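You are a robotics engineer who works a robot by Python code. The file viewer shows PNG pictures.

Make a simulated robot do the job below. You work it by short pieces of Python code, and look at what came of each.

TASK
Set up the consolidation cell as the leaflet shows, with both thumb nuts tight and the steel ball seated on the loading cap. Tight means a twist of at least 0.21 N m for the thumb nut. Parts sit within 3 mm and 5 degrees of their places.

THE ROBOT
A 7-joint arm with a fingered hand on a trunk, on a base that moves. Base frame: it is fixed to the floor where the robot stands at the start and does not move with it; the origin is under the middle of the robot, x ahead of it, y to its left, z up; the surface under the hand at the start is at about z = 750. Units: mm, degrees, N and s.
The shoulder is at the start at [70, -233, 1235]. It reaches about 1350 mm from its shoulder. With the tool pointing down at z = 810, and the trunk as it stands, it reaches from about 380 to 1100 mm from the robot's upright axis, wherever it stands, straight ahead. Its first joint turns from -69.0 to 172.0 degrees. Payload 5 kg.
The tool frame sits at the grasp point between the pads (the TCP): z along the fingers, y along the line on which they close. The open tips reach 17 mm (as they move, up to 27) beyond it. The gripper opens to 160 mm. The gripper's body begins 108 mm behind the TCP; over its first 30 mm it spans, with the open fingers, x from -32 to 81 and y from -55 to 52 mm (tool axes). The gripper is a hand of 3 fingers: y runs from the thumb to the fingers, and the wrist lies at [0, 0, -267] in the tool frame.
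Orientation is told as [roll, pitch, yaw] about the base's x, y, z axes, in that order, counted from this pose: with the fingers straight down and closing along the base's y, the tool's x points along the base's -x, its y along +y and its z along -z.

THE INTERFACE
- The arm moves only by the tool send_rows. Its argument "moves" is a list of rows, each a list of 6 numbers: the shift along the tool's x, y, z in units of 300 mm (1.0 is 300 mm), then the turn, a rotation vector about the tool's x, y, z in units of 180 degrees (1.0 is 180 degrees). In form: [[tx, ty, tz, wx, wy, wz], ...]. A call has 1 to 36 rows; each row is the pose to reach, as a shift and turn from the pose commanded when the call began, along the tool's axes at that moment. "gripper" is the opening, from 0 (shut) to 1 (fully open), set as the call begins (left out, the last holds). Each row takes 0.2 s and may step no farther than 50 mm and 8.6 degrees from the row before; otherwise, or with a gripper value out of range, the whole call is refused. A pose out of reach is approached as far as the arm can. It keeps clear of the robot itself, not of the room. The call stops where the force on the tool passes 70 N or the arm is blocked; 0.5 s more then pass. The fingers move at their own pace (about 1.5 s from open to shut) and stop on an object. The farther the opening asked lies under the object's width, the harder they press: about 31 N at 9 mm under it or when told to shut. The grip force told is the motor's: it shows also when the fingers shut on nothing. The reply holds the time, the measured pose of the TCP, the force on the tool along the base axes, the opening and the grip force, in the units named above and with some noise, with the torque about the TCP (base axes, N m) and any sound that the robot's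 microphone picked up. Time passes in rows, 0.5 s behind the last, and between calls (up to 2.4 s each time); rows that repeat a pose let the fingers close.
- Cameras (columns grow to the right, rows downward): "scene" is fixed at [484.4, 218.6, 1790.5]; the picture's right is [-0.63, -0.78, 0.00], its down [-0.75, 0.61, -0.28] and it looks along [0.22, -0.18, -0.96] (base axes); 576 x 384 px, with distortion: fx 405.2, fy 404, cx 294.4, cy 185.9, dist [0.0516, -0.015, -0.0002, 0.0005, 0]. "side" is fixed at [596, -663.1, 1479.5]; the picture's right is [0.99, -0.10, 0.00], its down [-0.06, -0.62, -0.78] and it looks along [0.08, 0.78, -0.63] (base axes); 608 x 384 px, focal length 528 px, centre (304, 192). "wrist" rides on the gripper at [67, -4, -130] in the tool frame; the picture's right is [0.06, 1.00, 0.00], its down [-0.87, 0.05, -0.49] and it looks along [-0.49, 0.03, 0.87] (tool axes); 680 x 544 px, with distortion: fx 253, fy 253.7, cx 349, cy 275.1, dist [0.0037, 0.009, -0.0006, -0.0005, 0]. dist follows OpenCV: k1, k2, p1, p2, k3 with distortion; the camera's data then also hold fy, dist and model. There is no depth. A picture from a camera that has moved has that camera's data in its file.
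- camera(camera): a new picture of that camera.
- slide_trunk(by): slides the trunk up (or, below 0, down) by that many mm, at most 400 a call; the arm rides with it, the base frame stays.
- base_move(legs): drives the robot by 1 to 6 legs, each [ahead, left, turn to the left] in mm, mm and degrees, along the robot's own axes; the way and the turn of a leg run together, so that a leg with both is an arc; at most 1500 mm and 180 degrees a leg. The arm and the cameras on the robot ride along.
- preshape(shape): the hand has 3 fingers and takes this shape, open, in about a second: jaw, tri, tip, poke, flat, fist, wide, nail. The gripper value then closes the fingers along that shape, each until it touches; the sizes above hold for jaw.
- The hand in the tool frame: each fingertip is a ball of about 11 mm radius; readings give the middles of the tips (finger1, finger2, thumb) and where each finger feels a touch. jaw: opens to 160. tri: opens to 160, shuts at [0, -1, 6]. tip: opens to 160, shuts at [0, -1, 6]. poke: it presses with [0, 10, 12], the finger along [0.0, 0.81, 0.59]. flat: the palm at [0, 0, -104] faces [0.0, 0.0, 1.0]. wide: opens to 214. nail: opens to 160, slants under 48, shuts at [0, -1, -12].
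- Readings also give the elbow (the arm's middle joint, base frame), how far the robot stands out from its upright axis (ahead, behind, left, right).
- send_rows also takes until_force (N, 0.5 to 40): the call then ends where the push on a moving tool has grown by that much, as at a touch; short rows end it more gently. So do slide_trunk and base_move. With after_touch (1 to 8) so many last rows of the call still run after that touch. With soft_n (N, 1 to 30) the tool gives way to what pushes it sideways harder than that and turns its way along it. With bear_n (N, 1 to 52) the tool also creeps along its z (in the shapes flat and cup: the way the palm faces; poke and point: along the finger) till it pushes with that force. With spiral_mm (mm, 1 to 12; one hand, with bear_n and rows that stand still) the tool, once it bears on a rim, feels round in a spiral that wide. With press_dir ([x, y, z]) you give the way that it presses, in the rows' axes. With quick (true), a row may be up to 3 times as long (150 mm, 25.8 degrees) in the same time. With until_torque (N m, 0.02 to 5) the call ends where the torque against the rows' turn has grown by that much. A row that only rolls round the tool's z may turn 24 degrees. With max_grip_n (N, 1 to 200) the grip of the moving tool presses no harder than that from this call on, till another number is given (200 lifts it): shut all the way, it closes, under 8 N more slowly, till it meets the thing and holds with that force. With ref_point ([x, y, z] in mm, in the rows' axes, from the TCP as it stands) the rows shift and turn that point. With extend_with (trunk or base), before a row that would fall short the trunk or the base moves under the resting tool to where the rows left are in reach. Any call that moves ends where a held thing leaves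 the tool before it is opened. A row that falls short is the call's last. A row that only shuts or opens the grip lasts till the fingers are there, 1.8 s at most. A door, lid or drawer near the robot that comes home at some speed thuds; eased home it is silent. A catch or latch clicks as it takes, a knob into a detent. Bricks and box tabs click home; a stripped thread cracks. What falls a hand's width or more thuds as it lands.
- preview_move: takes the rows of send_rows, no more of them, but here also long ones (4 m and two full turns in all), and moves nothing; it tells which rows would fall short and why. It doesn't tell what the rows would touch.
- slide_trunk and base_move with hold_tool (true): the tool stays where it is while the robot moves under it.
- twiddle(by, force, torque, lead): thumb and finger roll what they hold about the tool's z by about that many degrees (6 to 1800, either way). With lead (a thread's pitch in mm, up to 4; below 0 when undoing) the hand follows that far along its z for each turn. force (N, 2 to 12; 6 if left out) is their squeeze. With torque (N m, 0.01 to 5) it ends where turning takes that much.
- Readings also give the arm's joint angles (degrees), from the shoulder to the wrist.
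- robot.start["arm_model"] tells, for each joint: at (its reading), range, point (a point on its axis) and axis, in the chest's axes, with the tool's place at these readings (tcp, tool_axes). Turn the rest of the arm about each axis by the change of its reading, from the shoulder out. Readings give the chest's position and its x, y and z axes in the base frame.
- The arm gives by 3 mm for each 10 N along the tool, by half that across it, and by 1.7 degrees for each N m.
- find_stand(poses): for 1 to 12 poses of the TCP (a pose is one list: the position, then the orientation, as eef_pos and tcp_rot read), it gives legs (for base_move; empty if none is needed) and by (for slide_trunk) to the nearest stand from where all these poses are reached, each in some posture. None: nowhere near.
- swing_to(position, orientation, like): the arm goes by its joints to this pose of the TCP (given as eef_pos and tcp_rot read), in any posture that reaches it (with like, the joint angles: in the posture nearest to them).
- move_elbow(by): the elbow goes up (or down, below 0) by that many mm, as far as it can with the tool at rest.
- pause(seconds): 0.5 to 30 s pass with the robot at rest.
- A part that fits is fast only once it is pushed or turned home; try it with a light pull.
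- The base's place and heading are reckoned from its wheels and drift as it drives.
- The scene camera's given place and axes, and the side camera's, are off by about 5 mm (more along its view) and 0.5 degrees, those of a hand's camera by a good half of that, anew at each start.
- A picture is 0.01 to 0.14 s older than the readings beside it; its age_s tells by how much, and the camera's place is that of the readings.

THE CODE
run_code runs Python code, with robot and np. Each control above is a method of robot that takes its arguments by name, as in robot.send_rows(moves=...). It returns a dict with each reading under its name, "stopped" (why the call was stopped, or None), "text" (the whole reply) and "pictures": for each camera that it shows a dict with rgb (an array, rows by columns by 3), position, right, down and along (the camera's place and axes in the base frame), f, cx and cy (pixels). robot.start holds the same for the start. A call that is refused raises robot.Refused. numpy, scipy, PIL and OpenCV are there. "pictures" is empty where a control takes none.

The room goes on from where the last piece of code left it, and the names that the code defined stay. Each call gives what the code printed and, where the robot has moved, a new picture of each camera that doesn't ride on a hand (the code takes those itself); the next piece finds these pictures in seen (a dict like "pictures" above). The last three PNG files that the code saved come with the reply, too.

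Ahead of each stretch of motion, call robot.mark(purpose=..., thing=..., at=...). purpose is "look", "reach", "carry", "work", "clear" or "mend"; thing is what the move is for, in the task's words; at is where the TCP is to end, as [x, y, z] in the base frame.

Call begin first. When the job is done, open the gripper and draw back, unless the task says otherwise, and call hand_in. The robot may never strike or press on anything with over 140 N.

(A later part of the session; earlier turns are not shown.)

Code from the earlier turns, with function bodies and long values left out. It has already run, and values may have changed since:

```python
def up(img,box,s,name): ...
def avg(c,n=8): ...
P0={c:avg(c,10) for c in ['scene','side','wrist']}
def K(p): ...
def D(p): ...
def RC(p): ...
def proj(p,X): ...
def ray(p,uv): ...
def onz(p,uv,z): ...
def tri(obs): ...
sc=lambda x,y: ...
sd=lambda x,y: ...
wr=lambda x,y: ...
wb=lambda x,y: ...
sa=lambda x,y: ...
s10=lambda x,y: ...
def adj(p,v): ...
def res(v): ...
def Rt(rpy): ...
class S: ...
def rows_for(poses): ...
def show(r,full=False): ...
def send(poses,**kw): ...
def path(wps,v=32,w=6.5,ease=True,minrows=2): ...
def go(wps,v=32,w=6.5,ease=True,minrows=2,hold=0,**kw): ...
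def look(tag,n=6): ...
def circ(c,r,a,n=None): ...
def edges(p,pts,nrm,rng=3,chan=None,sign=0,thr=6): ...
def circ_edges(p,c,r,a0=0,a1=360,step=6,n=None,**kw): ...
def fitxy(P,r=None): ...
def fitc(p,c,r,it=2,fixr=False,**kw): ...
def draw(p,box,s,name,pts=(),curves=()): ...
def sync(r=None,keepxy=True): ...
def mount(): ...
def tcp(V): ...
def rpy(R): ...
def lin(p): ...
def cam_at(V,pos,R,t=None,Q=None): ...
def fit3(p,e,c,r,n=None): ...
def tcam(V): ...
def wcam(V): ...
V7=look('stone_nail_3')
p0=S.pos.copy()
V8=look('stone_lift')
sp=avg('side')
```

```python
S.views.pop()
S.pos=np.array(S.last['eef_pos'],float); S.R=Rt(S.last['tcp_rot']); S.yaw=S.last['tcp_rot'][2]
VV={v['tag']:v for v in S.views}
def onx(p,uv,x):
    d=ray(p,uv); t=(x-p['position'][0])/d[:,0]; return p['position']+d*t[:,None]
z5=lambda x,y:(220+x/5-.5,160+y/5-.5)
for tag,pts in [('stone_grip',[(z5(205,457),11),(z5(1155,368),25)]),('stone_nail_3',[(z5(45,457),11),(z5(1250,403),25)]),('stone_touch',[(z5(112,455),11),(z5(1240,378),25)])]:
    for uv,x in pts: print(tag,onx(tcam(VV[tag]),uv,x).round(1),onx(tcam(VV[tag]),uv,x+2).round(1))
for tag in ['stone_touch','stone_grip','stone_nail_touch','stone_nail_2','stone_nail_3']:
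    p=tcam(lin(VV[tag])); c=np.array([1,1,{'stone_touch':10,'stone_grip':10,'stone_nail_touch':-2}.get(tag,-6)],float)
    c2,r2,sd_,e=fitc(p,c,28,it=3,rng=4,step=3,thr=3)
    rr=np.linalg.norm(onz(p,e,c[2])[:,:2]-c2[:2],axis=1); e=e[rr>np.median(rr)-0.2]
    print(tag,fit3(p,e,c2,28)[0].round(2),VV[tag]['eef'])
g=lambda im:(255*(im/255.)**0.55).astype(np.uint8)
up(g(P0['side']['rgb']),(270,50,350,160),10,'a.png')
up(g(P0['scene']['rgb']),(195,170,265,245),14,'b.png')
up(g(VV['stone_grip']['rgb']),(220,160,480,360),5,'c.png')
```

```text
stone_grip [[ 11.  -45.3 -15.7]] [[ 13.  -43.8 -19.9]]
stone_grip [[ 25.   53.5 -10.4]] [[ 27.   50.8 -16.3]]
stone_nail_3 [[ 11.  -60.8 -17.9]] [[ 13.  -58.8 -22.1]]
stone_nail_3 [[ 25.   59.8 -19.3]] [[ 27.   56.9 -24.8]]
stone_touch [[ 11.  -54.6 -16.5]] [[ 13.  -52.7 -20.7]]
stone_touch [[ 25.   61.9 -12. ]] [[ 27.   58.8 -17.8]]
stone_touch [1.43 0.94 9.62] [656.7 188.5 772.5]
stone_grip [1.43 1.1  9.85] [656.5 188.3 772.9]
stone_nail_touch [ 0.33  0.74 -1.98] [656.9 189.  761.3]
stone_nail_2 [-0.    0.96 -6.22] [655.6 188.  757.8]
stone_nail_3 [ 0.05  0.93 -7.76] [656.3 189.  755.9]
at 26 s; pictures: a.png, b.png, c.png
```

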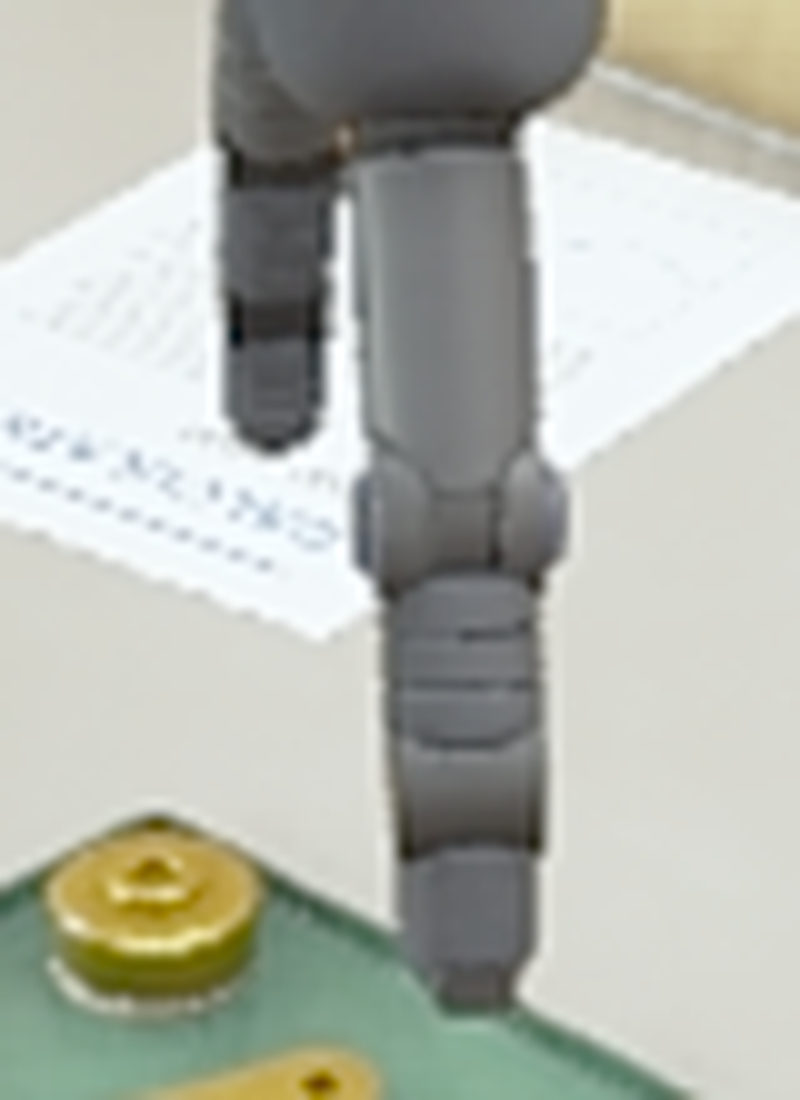

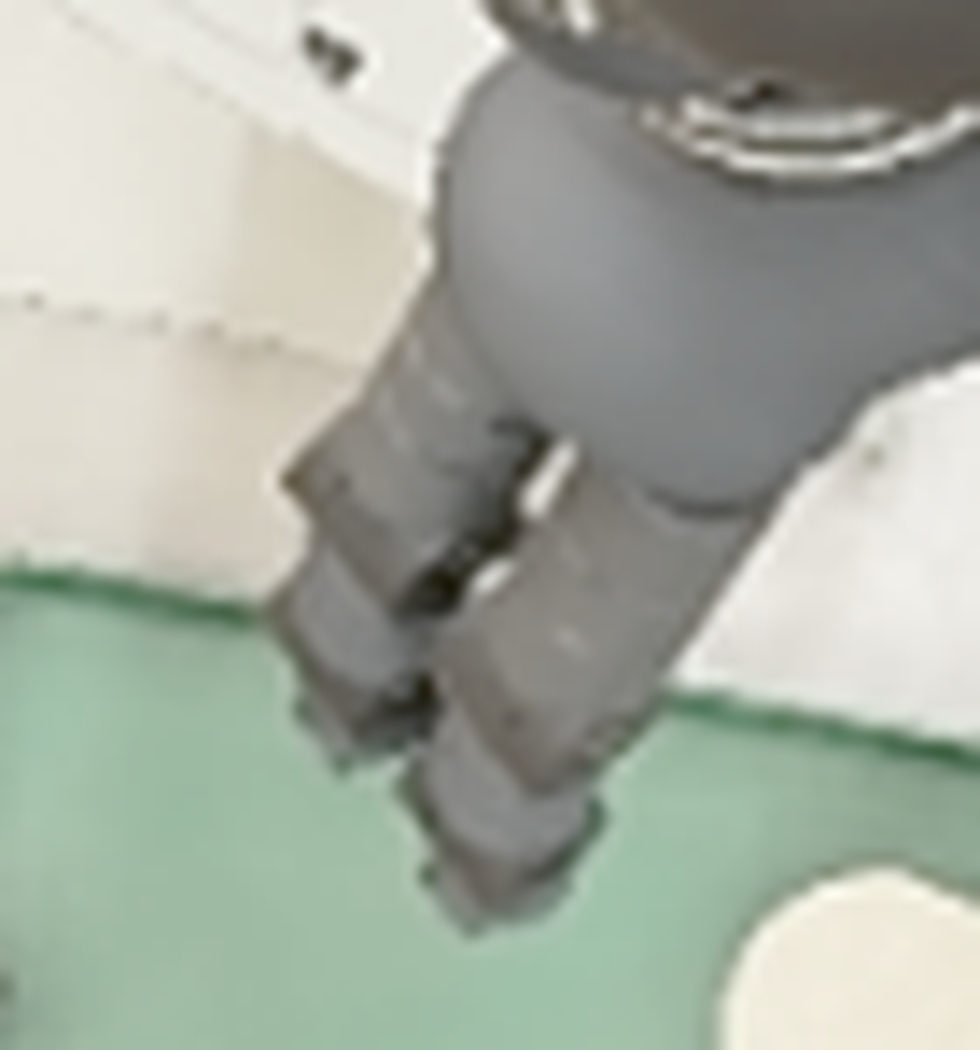

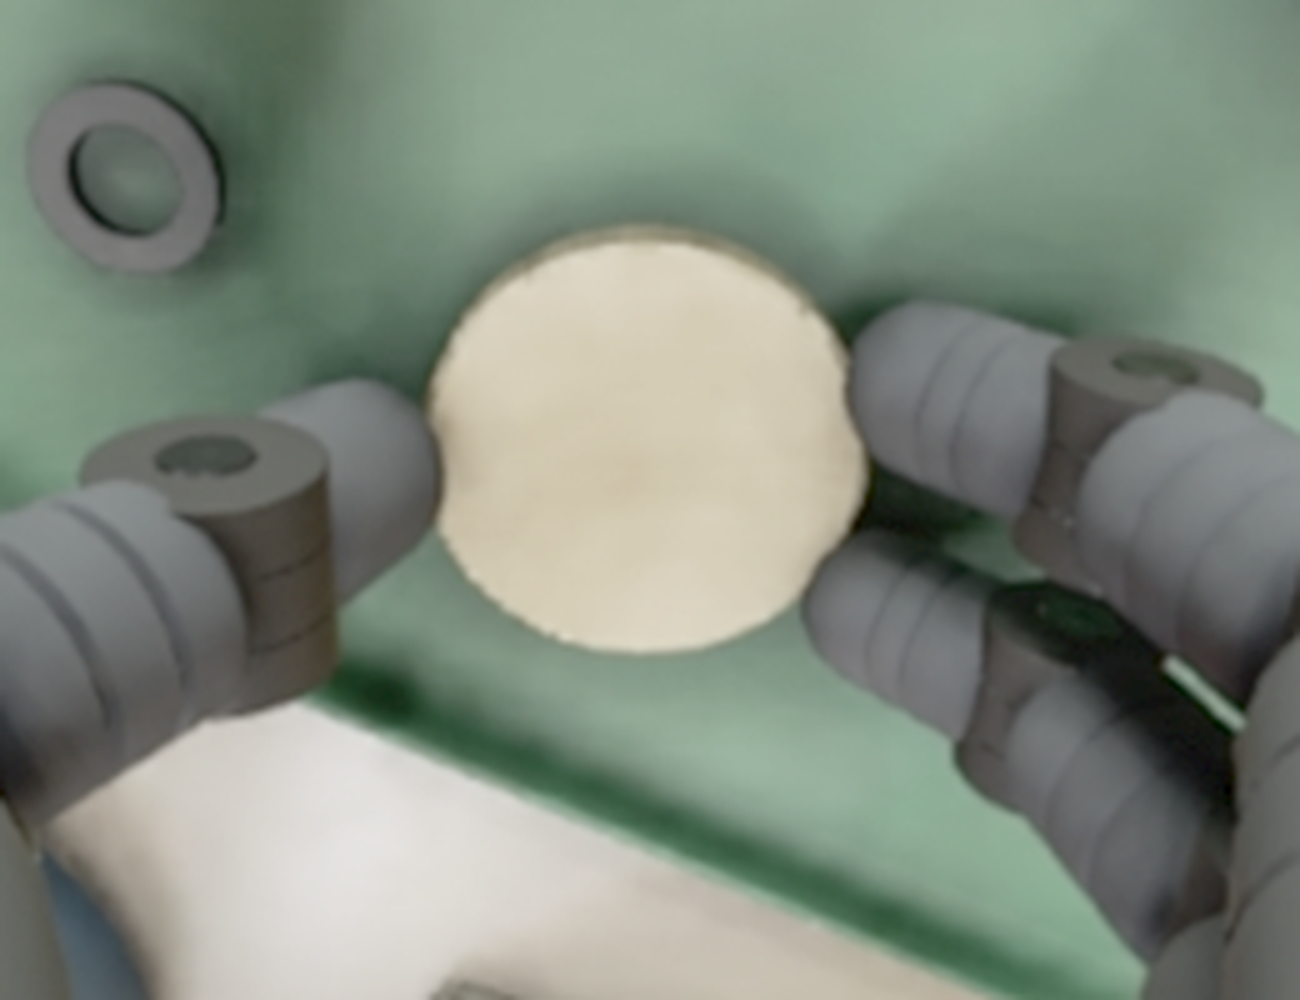

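```python
V=look('tmp'); S.views.pop()
robot.mark(purpose='mend',thing='porous stone',at=[656.5,187.8,756])
go([[656.5,187.8,772,-25]],v=5)
go([[656.5,187.8,772,-25]],minrows=2,gripper=0.355,max_grip_n=200)
V=look('stone_again')
def tfit(V,c,r,**kw):
    p=tcam(lin(V)); c=np.array(c,float)
    k=dict(it=3,rng=4,step=3,thr=3); k.update(kw)
    c2,r2,sd_,e=fitc(p,c,r,**k)
    rr=np.linalg.norm(onz(p,e,c[2])[:,:2]-c2[:2],axis=1); e=e[np.abs(rr-np.median(rr))<0.35]
    c3,s3=fit3(p,e,c2,r); return c3,s3,e
c3,s3,e=tfit(V,[0,1,9],28); print(c3,s3,len(e))
draw(V,(220,160,480,360),5,'a.png',[e])
```

```text
time_s: 27.1 | eef_pos: [654.9, 187.2, 774.0] | tcp_rot: [-0.1, 0.1, -24.9] | contact_force: [0.2, -0.2, 0.2] | moment: [-0.02, 0.0, 0.02] | width: 0.0 | grasp_force: 7.7 | shape: nail | fingertips: [[15.1, 5.9, -12.9], [-15.4, 5.3, -13.3], [-0.3, -8.2, -14.3]] | joint angles: [99.1, 0.5, -113.1, 97.3, -66.2, 6.1, 121.1] | joints allow a turn about the tool's z of: [50.0, -310.0]
time_s: 28.4 | eef_pos: [654.8, 187.3, 773.9] | tcp_rot: [-0.1, 0.2, -24.9] | contact_force: [0.4, -0.4, 0.8] | mean force: [0.21, 0.08, -0.06] | moment: [0.01, 0.01, -0.01] | width: 55.8 | grasp_force: 0.1 | shape: nail | fingertips: [[15.2, 38.5, -5.3], [-15.1, 38.8, -5.2], [-0.1, -39.6, -7.6]] | joint angles: [99.1, 0.5, -113.1, 97.3, -66.2, 6.1, 121.1] | joints allow a turn about the tool's z of: [50.0, -310.0]
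[-0.18566519  2.32447245 11.36640775] 0.1515593531091681 100
at 28 s; pictures: scene, side, a.png
```

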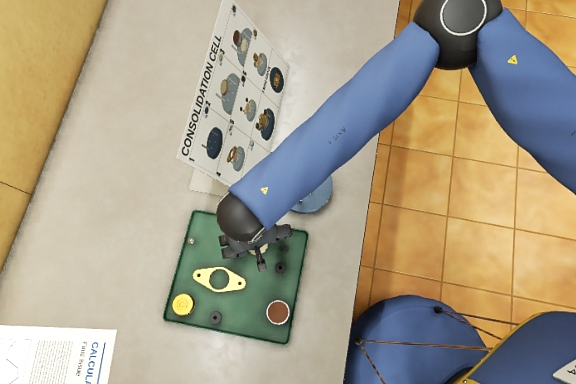

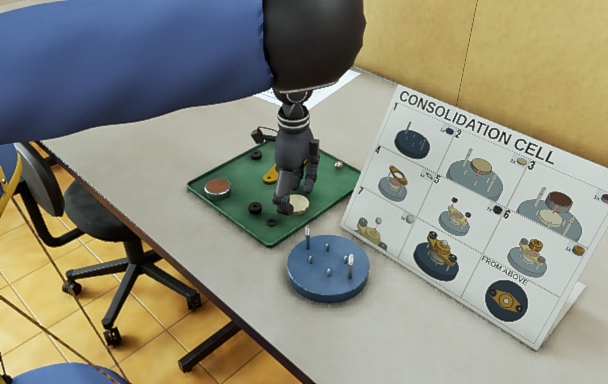

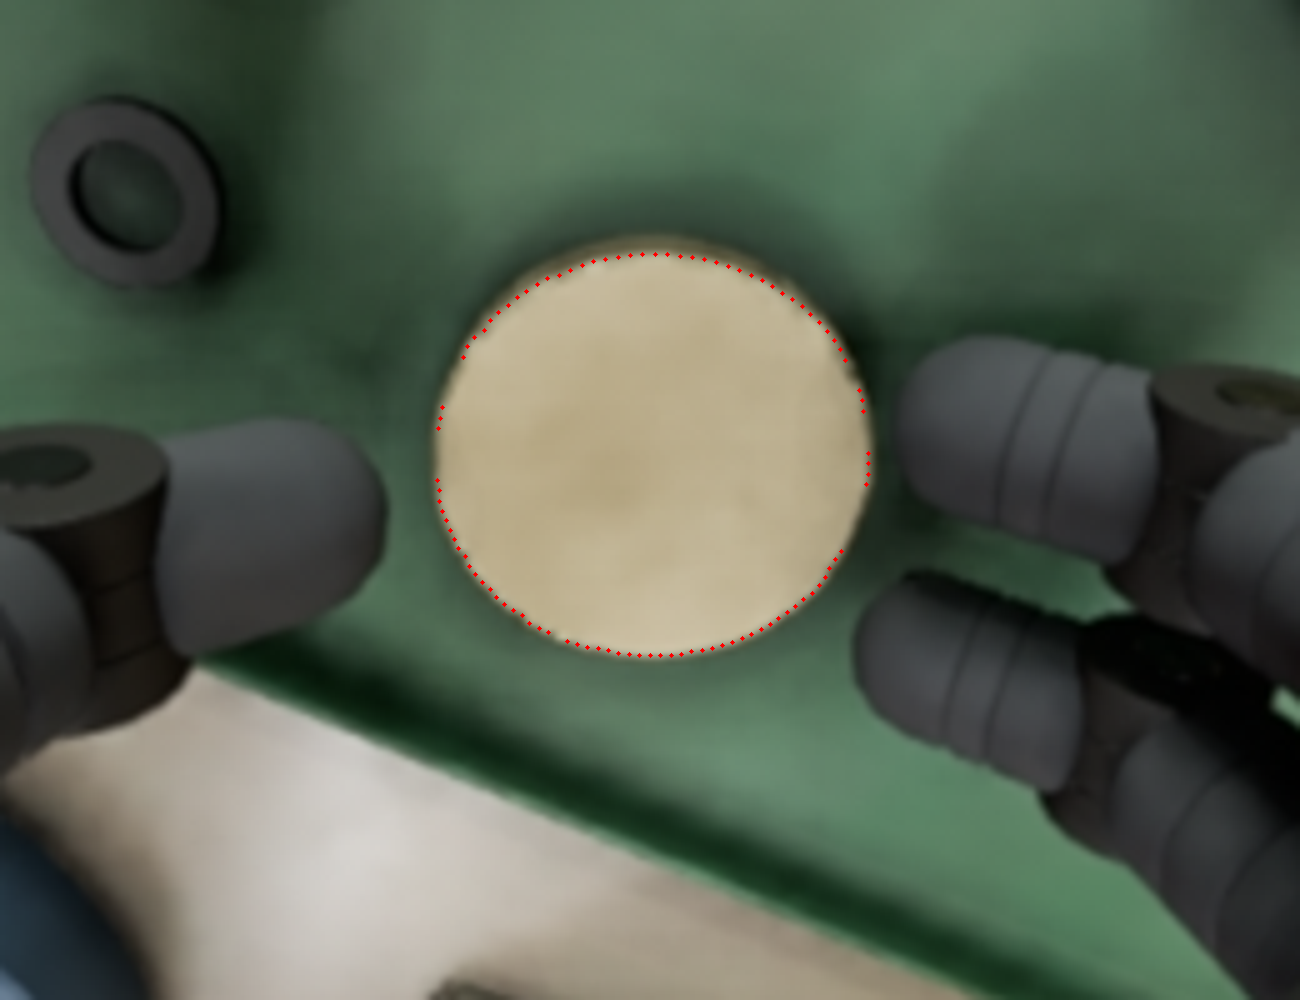

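```python
d=S.R@np.array([-0.2,1.3,0]); p=S.pos+d
go([[p[0],p[1],760.5,-25]],v=4)
go([[*S.pos,-25]],minrows=7,gripper=52/160,bear_n=9)
V=look('s1'); print(tfit(V,[0,1,-7],28)[:2])
sync(); S.pos[2]-=2.5
go([[*S.pos,-25]],minrows=4,gripper=45/160,bear_n=9)
V=look('s2'); print(tfit(V,[0,1,-7],28)[:2])
up(V['rgb'],(220,160,480,360),5,'a.png')
sp=avg('side'); up(sp['rgb'],(250,160,340,240),12,'b.png')
```

```text
time_s: 29.7 | eef_pos: [656.4, 188.2, 761.3] | tcp_rot: [-0.1, 0.2, -24.9] | contact_force: [-0.2, -0.1, -0.9] | moment: [0.0, -0.02, -0.02] | width: 56.1 | grasp_force: 0.1 | shape: nail | fingertips: [[15.2, 38.5, -5.3], [-15.1, 38.8, -5.2], [-0.1, -39.6, -7.6]] | joint angles: [98.1, 0.2, -113.6, 96.5, -65.8, 5.4, 120.7] | joints allow a turn about the tool's z of: [50.0, -310.0]
time_s: 31.6 | eef_pos: [657.3, 189.4, 755.9] | tcp_rot: [-0.1, 0.1, -24.9] | contact_force: [0.7, -1.8, 7.4] | mean force: [-0.67, -0.61, 5.39] | moment: [-0.08, 0.01, 0.03] | width: 50.3 | grasp_force: 1.6 | shape: nail | fingertips: [[15.0, 36.0, -9.7], [-15.7, 35.0, -10.6], [-0.1, -37.1, -11.4]] | touch: [[13.0, 29.0, -2.0], [-14.5, 29.0, 0.0], [-0.1, -29.8, 1.1]] | joint angles: [97.6, 0.1, -113.8, 96.1, -65.7, 5.0, 120.4] | joints allow a turn about the tool's z of: [50.0, -310.0]
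(array([ 0.63319854,  0.53713103, -7.04512653]), np.float64(0.13697931685591225))
time_s: 33.0 | eef_pos: [656.8, 190.4, 754.6] | tcp_rot: [0.3, 0.1, -25.0] | contact_force: [1.2, -0.3, 9.1] | mean force: [0.41, 0.83, 7.23] | moment: [0.12, -0.06, -0.03] | width: 49.5 | grasp_force: 15.3 | shape: nail | fingertips: [[15.1, 33.3, -11.1], [-13.6, 33.8, -11.8], [-0.7, -35.2, -12.6]] | touch: [[12.8, 28.4, -7.2], [-13.2, 27.3, -6.1], [0.1, -25.2, -9.7]] | joint angles: [97.5, 0.2, -113.8, 96.1, -65.5, 4.7, 120.4] | joints allow a turn about the tool's z of: [50.0, -310.0]
(array([ 0.82894187,  1.2463671 , -9.08028714]), np.float64(0.11793838663823676))
at 33 s; pictures: scene, side, a.png, b.png
```

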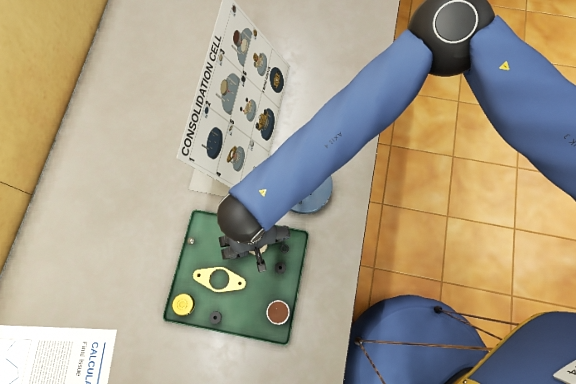

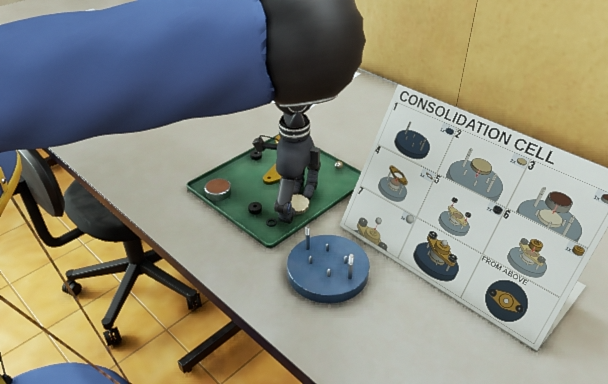

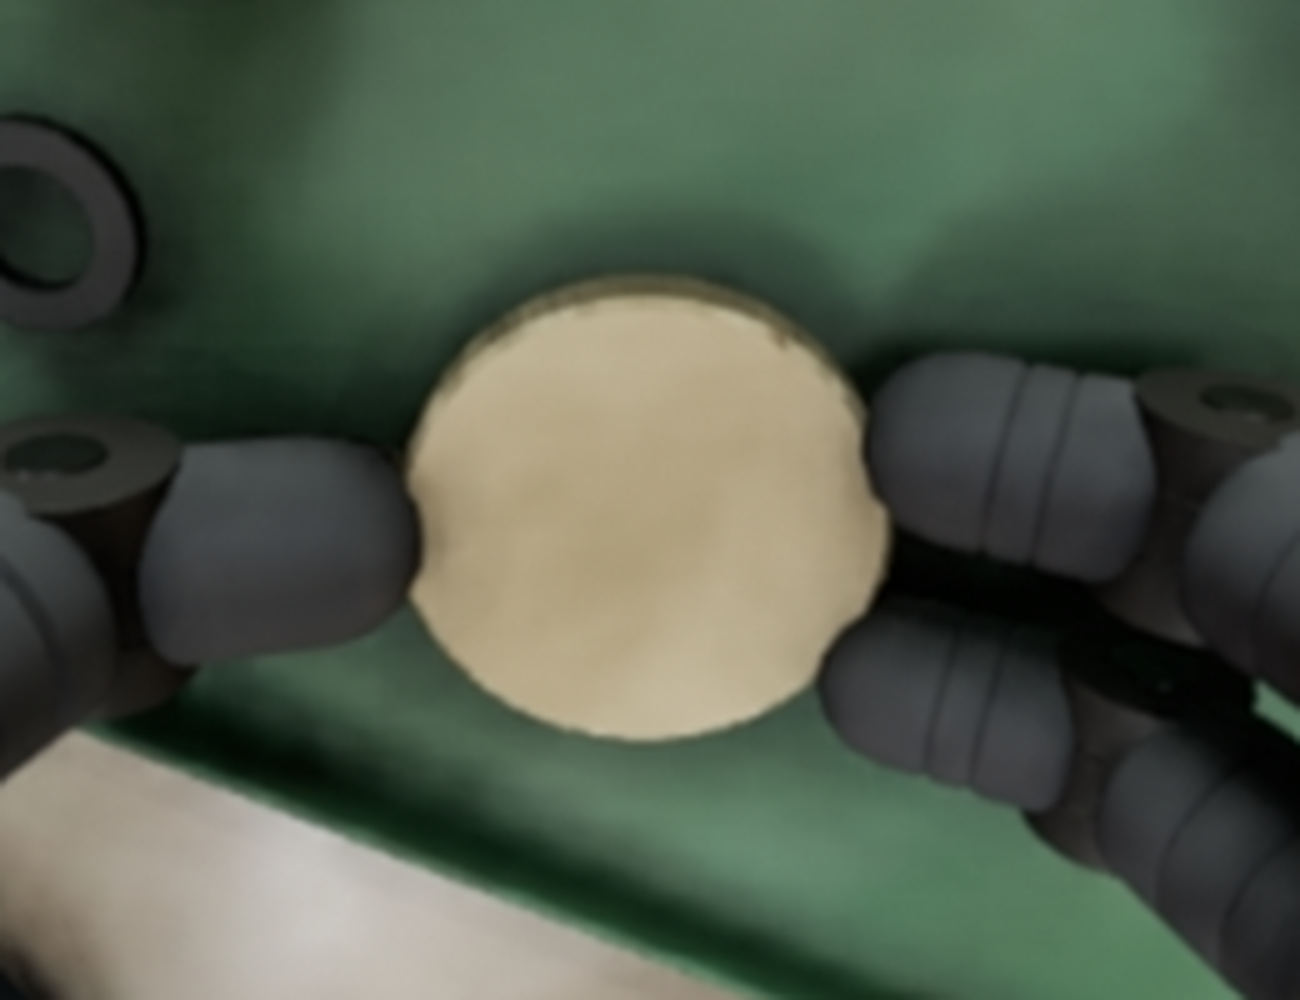

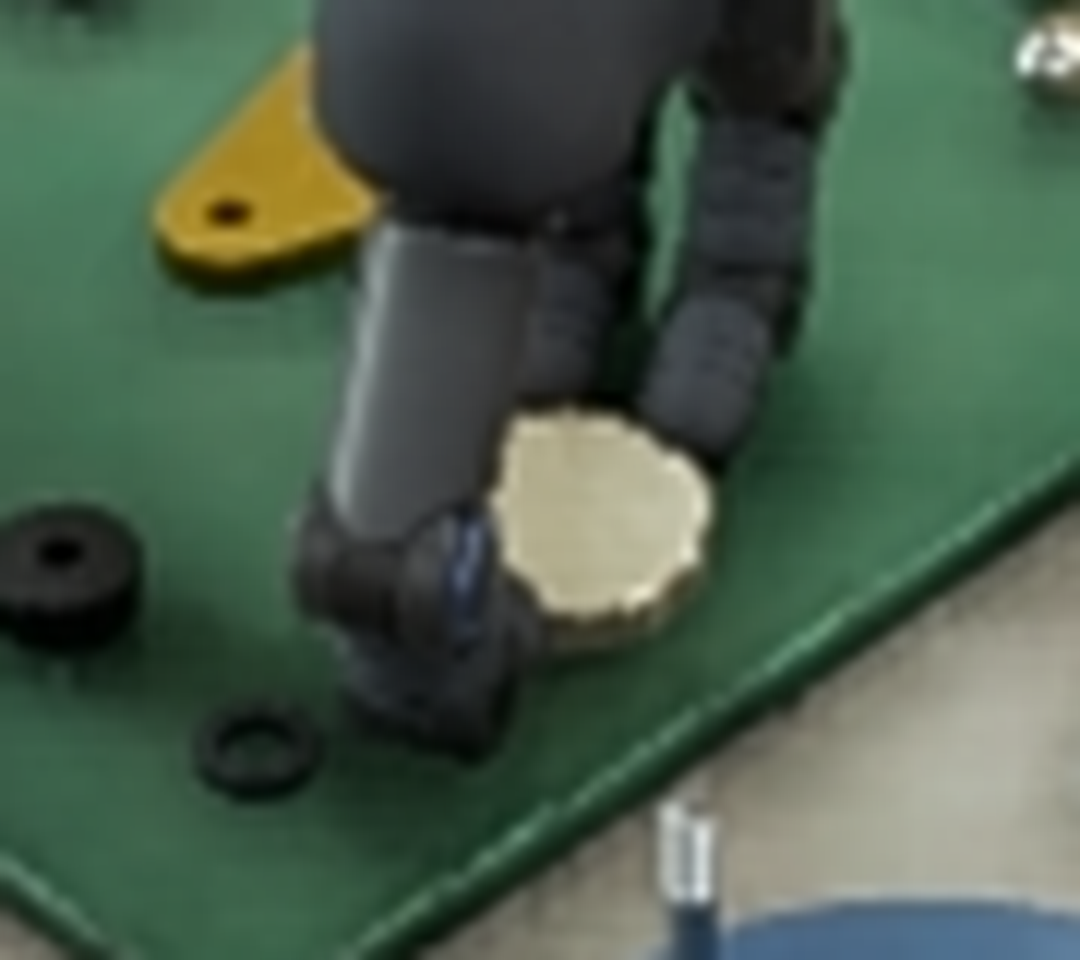

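```python
sync(); S.pos[2]-=2.5
robot.mark(purpose='carry',thing='porous stone',at=[701,-2,783])
p0=S.pos.copy()
send([(p0+[0,0,d],S.R) for d in (3,7,12)])
V=look('s3'); print(tfit(V,[0,1,-8],28)[:2])
up(V['rgb'],(220,160,480,360),5,'a.png')
sp=avg('side'); up(sp['rgb'],(250,160,340,240),12,'b.png')
```

```text
time_s: 34.1 | eef_pos: [656.5, 190.2, 762.5] | tcp_rot: [-0.1, 0.1, -24.9] | contact_force: [-0.4, 0.5, -0.5] | moment: [-0.02, 0.01, 0.01] | width: 45.1 | grasp_force: 3.6 | shape: nail | fingertips: [[15.1, 33.3, -11.1], [-14.4, 33.5, -11.2], [0.0, -34.3, -12.4]] | touch: [[10.1, 28.1, -0.7], [-9.9, 27.4, -0.9], [0.3, -25.8, -3.1]] | joint angles: [98.0, 0.2, -113.3, 96.4, -66.1, 5.3, 120.6] | joints allow a turn about the tool's z of: [50.0, -310.0]
(array([ 0.16477186,  1.19511515, -4.80129159]), np.float64(0.19046703572546583))
at 34 s; pictures: scene, side, a.png, b.png
```

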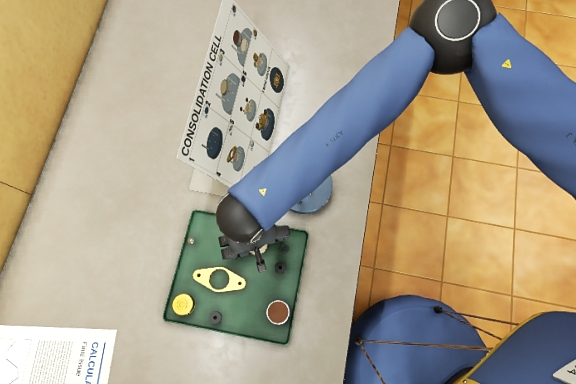

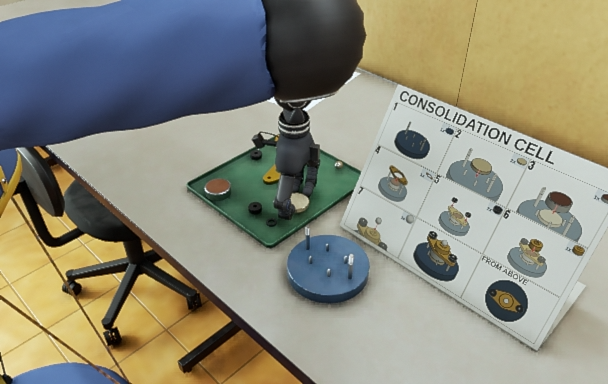

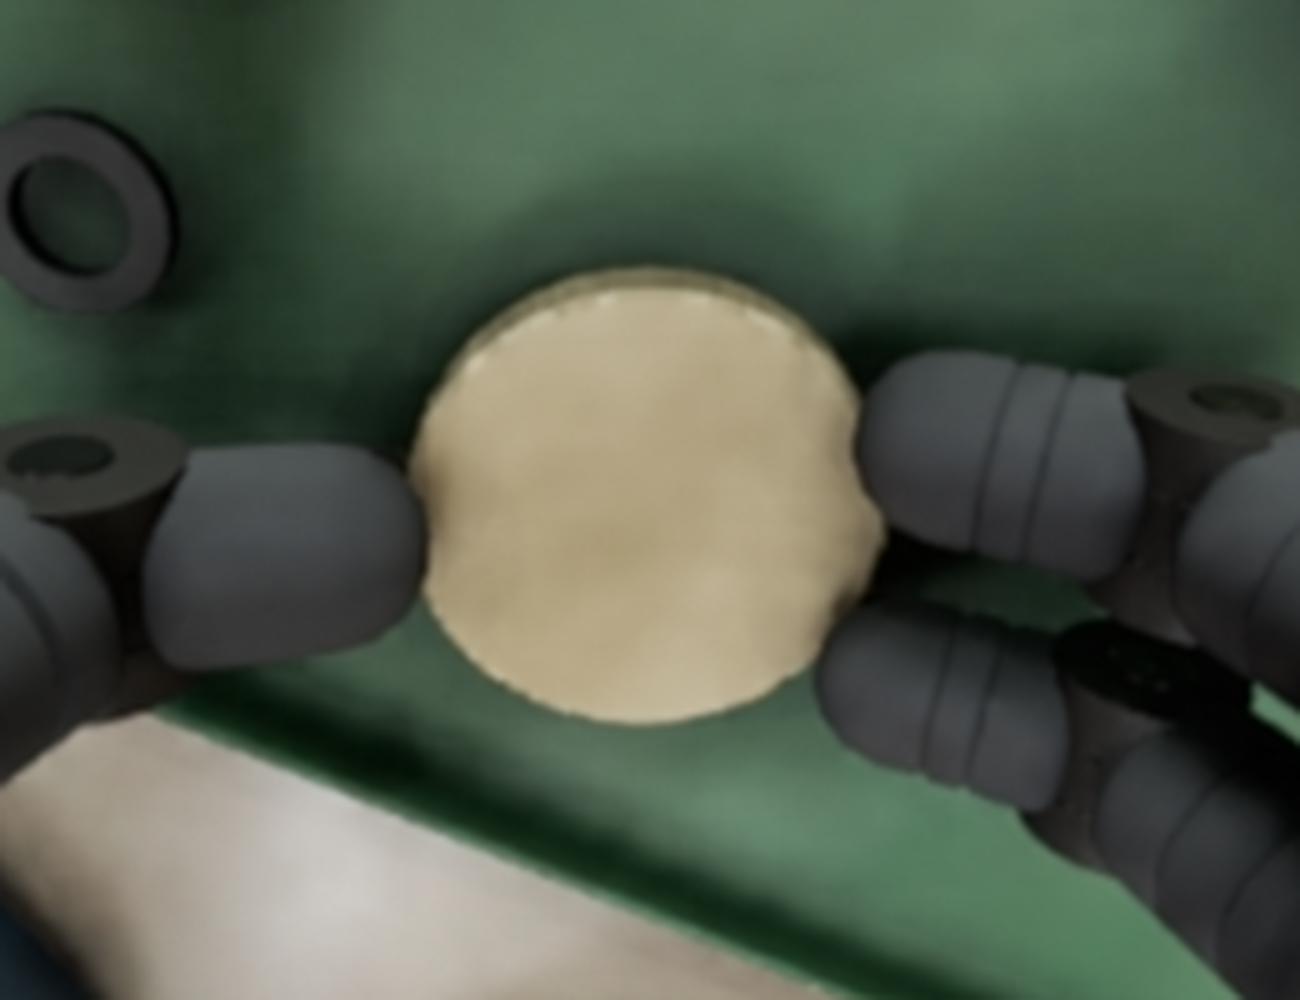

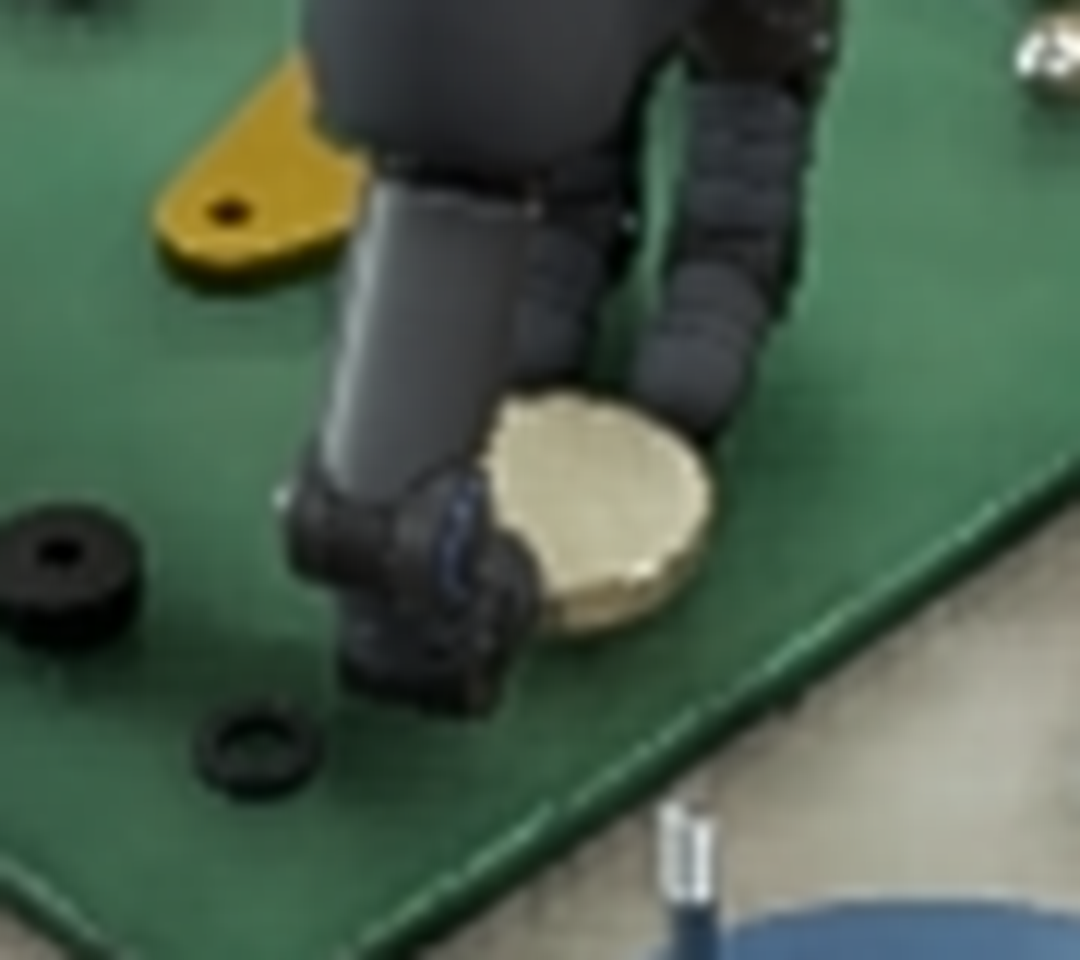

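```python
show(robot.pause(seconds=1.0))
V=look('s4'); c3,s3,e=tfit(V,[0,1,-5],28); print(c3,s3)
draw(V,(220,160,480,360),5,'a.png',[e])
```

```text
time_s: 35.1 | eef_pos: [656.6, 190.4, 762.6] | tcp_rot: [-0.1, 0.2, -24.9] | contact_force: [0.1, -0.6, -0.3] | mean force: [0.21, 0.0, -0.54] | moment: [0.01, -0.01, 0.0] | width: 46.6 | grasp_force: 5.4 | shape: nail | fingertips: [[14.9, 32.5, -10.2], [-14.4, 33.5, -11.2], [1.0, -35.9, -13.3]] | touch: [[8.9, 27.8, -1.0], [-9.1, 27.2, -1.2], [0.8, -26.4, -3.6]] | joint angles: [98.0, 0.2, -113.3, 96.4, -66.1, 5.3, 120.6]
[-0.31083123  0.441859   -3.82655506] 0.1657067824561342
at 35 s; pictures: scene, side, a.png
```

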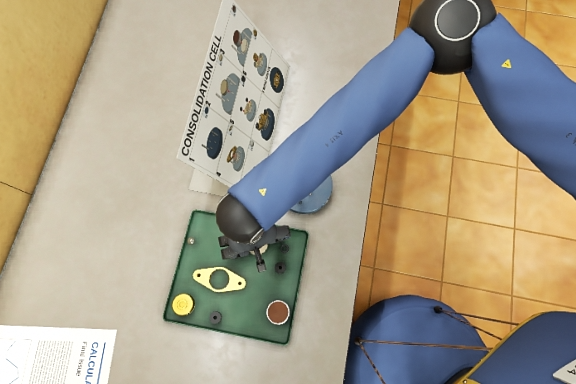

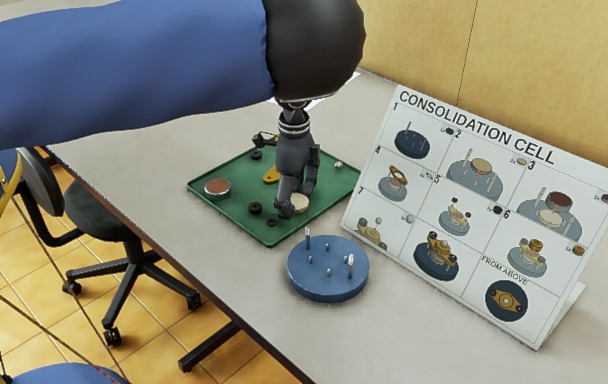

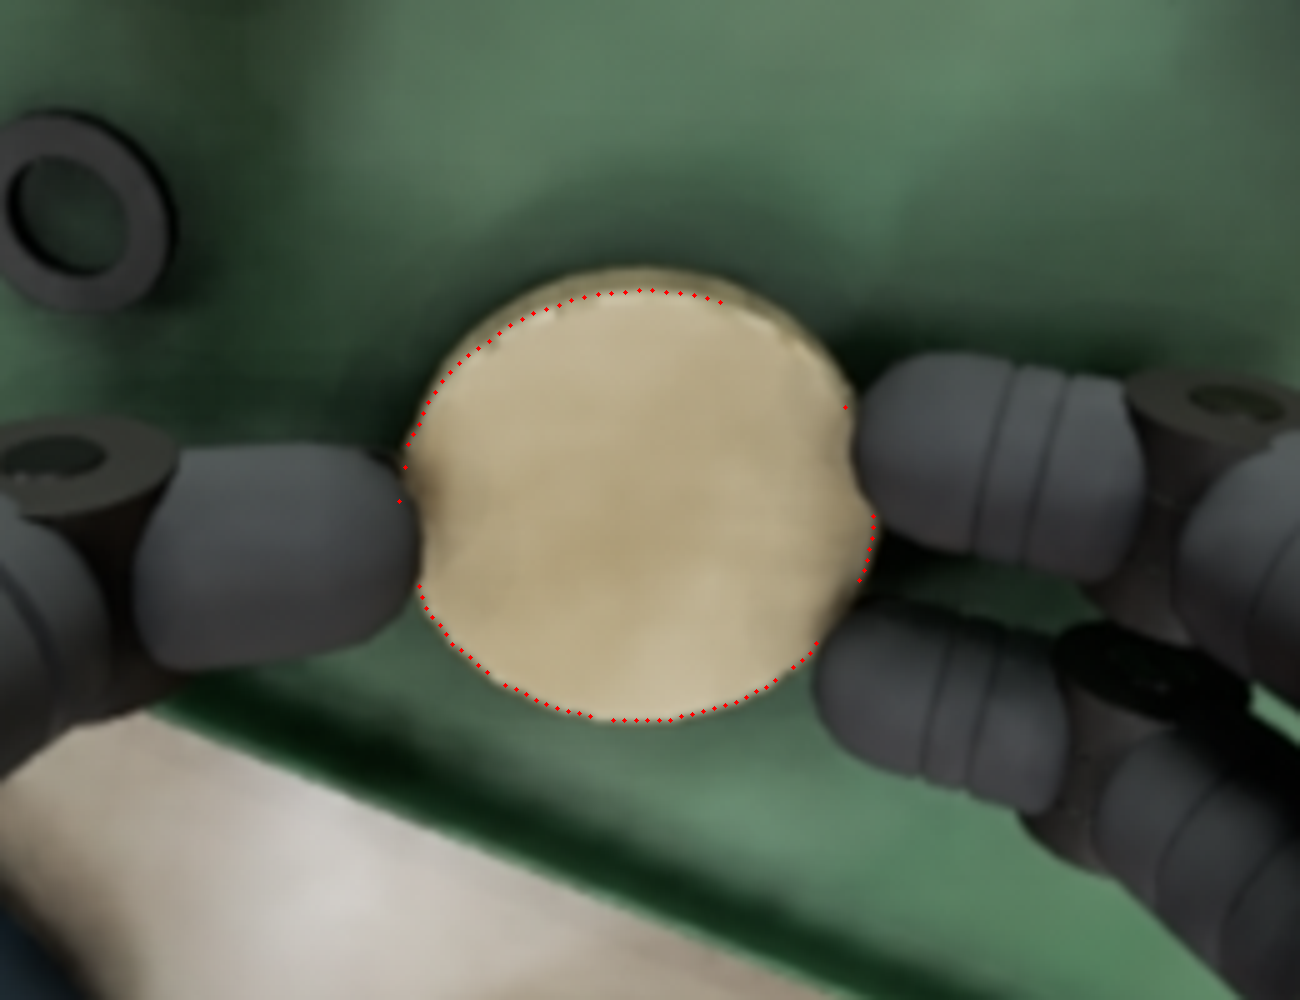

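```python
S.pos[2]=763
go([[658,182,800,-26],[672,115,850,-36],[701,1,850,-50]],v=20)
V=look('stone_over'); c3,s3,e=tfit(V,[0,1,-5],28); print(c3,s3)
draw(V,(200,100,500,360),4.5,'a.png',[e])
```

```text
time_s: 38.7 | eef_pos: [699.7, 0.6, 849.3] | tcp_rot: [0.2, 0.1, -49.7] | contact_force: [0.5, 0.3, -0.8] | moment: [0.0, 0.0, 0.03] | width: 46.5 | grasp_force: 4.9 | shape: nail | fingertips: [[14.9, 32.5, -10.2], [-14.4, 33.5, -11.2], [1.0, -35.9, -13.3]] | touch: [[9.6, 27.9, -0.4], [-9.0, 26.9, -1.8], [1.8, -26.3, -2.2]] | joint angles: [103.9, 20.0, -111.1, 107.1, -70.6, 7.4, 135.8] | joints allow a turn about the tool's z of: [40.0, -320.0]
[ 0.32177802  0.56735067 -4.87625527] 0.16518631316965857
at 39 s; pictures: scene, side, a.png
```

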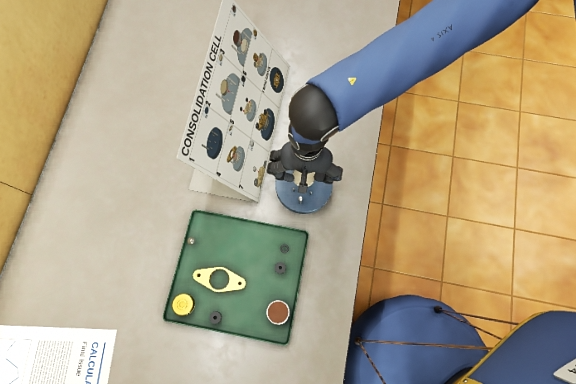

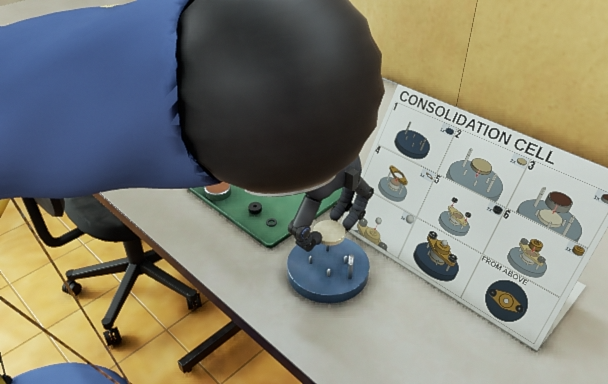

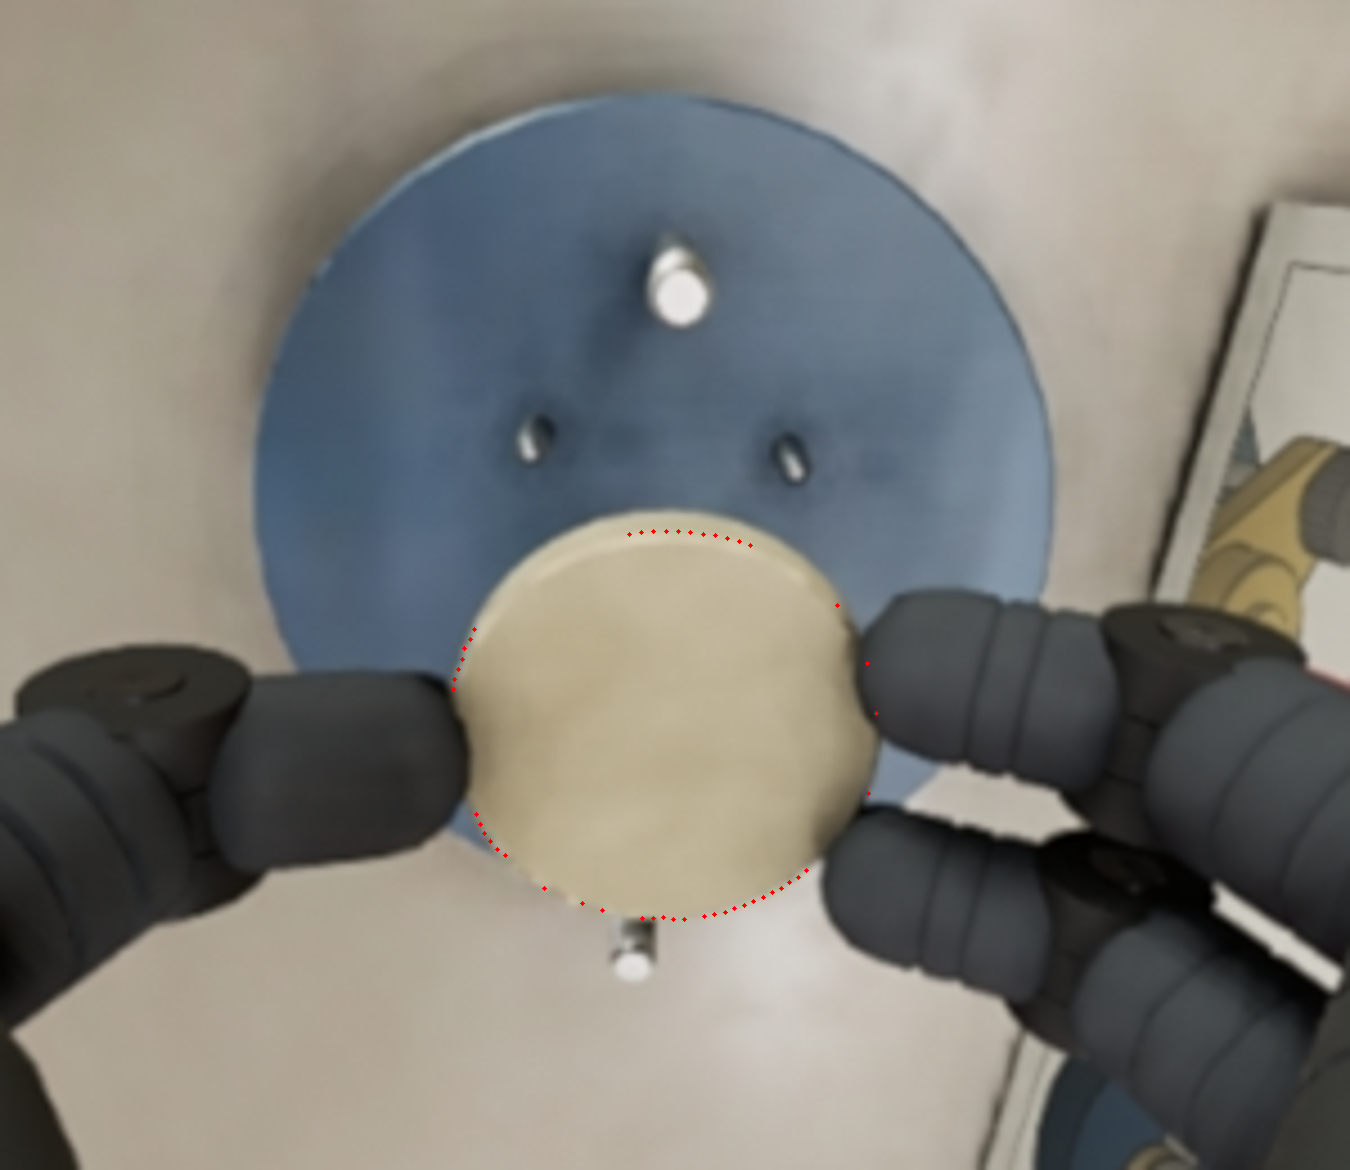

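```python
Vo=V
p=tcam(lin(V)); z45=lambda x,y:(200+x/4.5-.5,100+y/4.5-.5)
for zt in (15,17.3,20):
    out=[]
    for uv in (z45(681,297),z45(632,965)):
        c=onz(p,uv,zt)[0]; c2,r2,sd_,e=fitc(p,c,3.3,it=3,rng=2,step=15,thr=3); out.append(c2)
        print(zt,c2.round(2),round(r2,2),round(sd_,2),len(e))
    print('  mid',((out[0]+out[1])/2).round(2),np.linalg.norm(out[0]-out[1]),np.degrees(np.arctan2(*(out[0]-out[1])[[1,0]])))
for zt in (69,72,75):
    cb,rb,sd_,eb=fitc(p,[0,0,zt],73,it=3,rng=4,step=3,thr=2,a0=-105,a1=100); print(zt,cb.round(2),rb,sd_,len(eb))
for uv in (z45(533,446),z45(794,467)): print(onz(p,uv,61).round(2))
draw(V,(240,105,450,330),6,'a.png',[eb,e])
```

```text
15 [51.48 -0.5  15.  ] 2.92 0.17 24
15 [-52.25  -1.81  15.  ] 2.76 0.09 24
  mid [-0.38 -1.16 15.  ] 103.73188259942674 0.7196440082239172
17.3 [51.23 -0.47 17.3 ] 2.97 0.17 24
17.3 [-54.06  -1.81  17.3 ] 2.8 0.09 24
  mid [-1.41 -1.14 17.3 ] 105.296953121674 0.7306680057691196
20 [50.95 -0.42 20.  ] 3.03 0.18 24
20 [-56.19  -1.78  20.  ] 2.85 0.09 24
  mid [-2.62 -1.1  20.  ] 107.14730032861799 0.7246240969868161
69 [ 0.49 -1.63 69.  ] 73.79680298476423 0.34614007654356965 68
72 [-0.49 -1.61 72.  ] 74.87039383843485 0.3770106435675761 69
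75 [-1.53 -1.58 75.  ] 75.95137709350203 0.4290370933534611 69
[[ 21.81 -23.59  61.  ]]
[[21.09 21.22 61.  ]]
at 39 s; pictures: a.png
```

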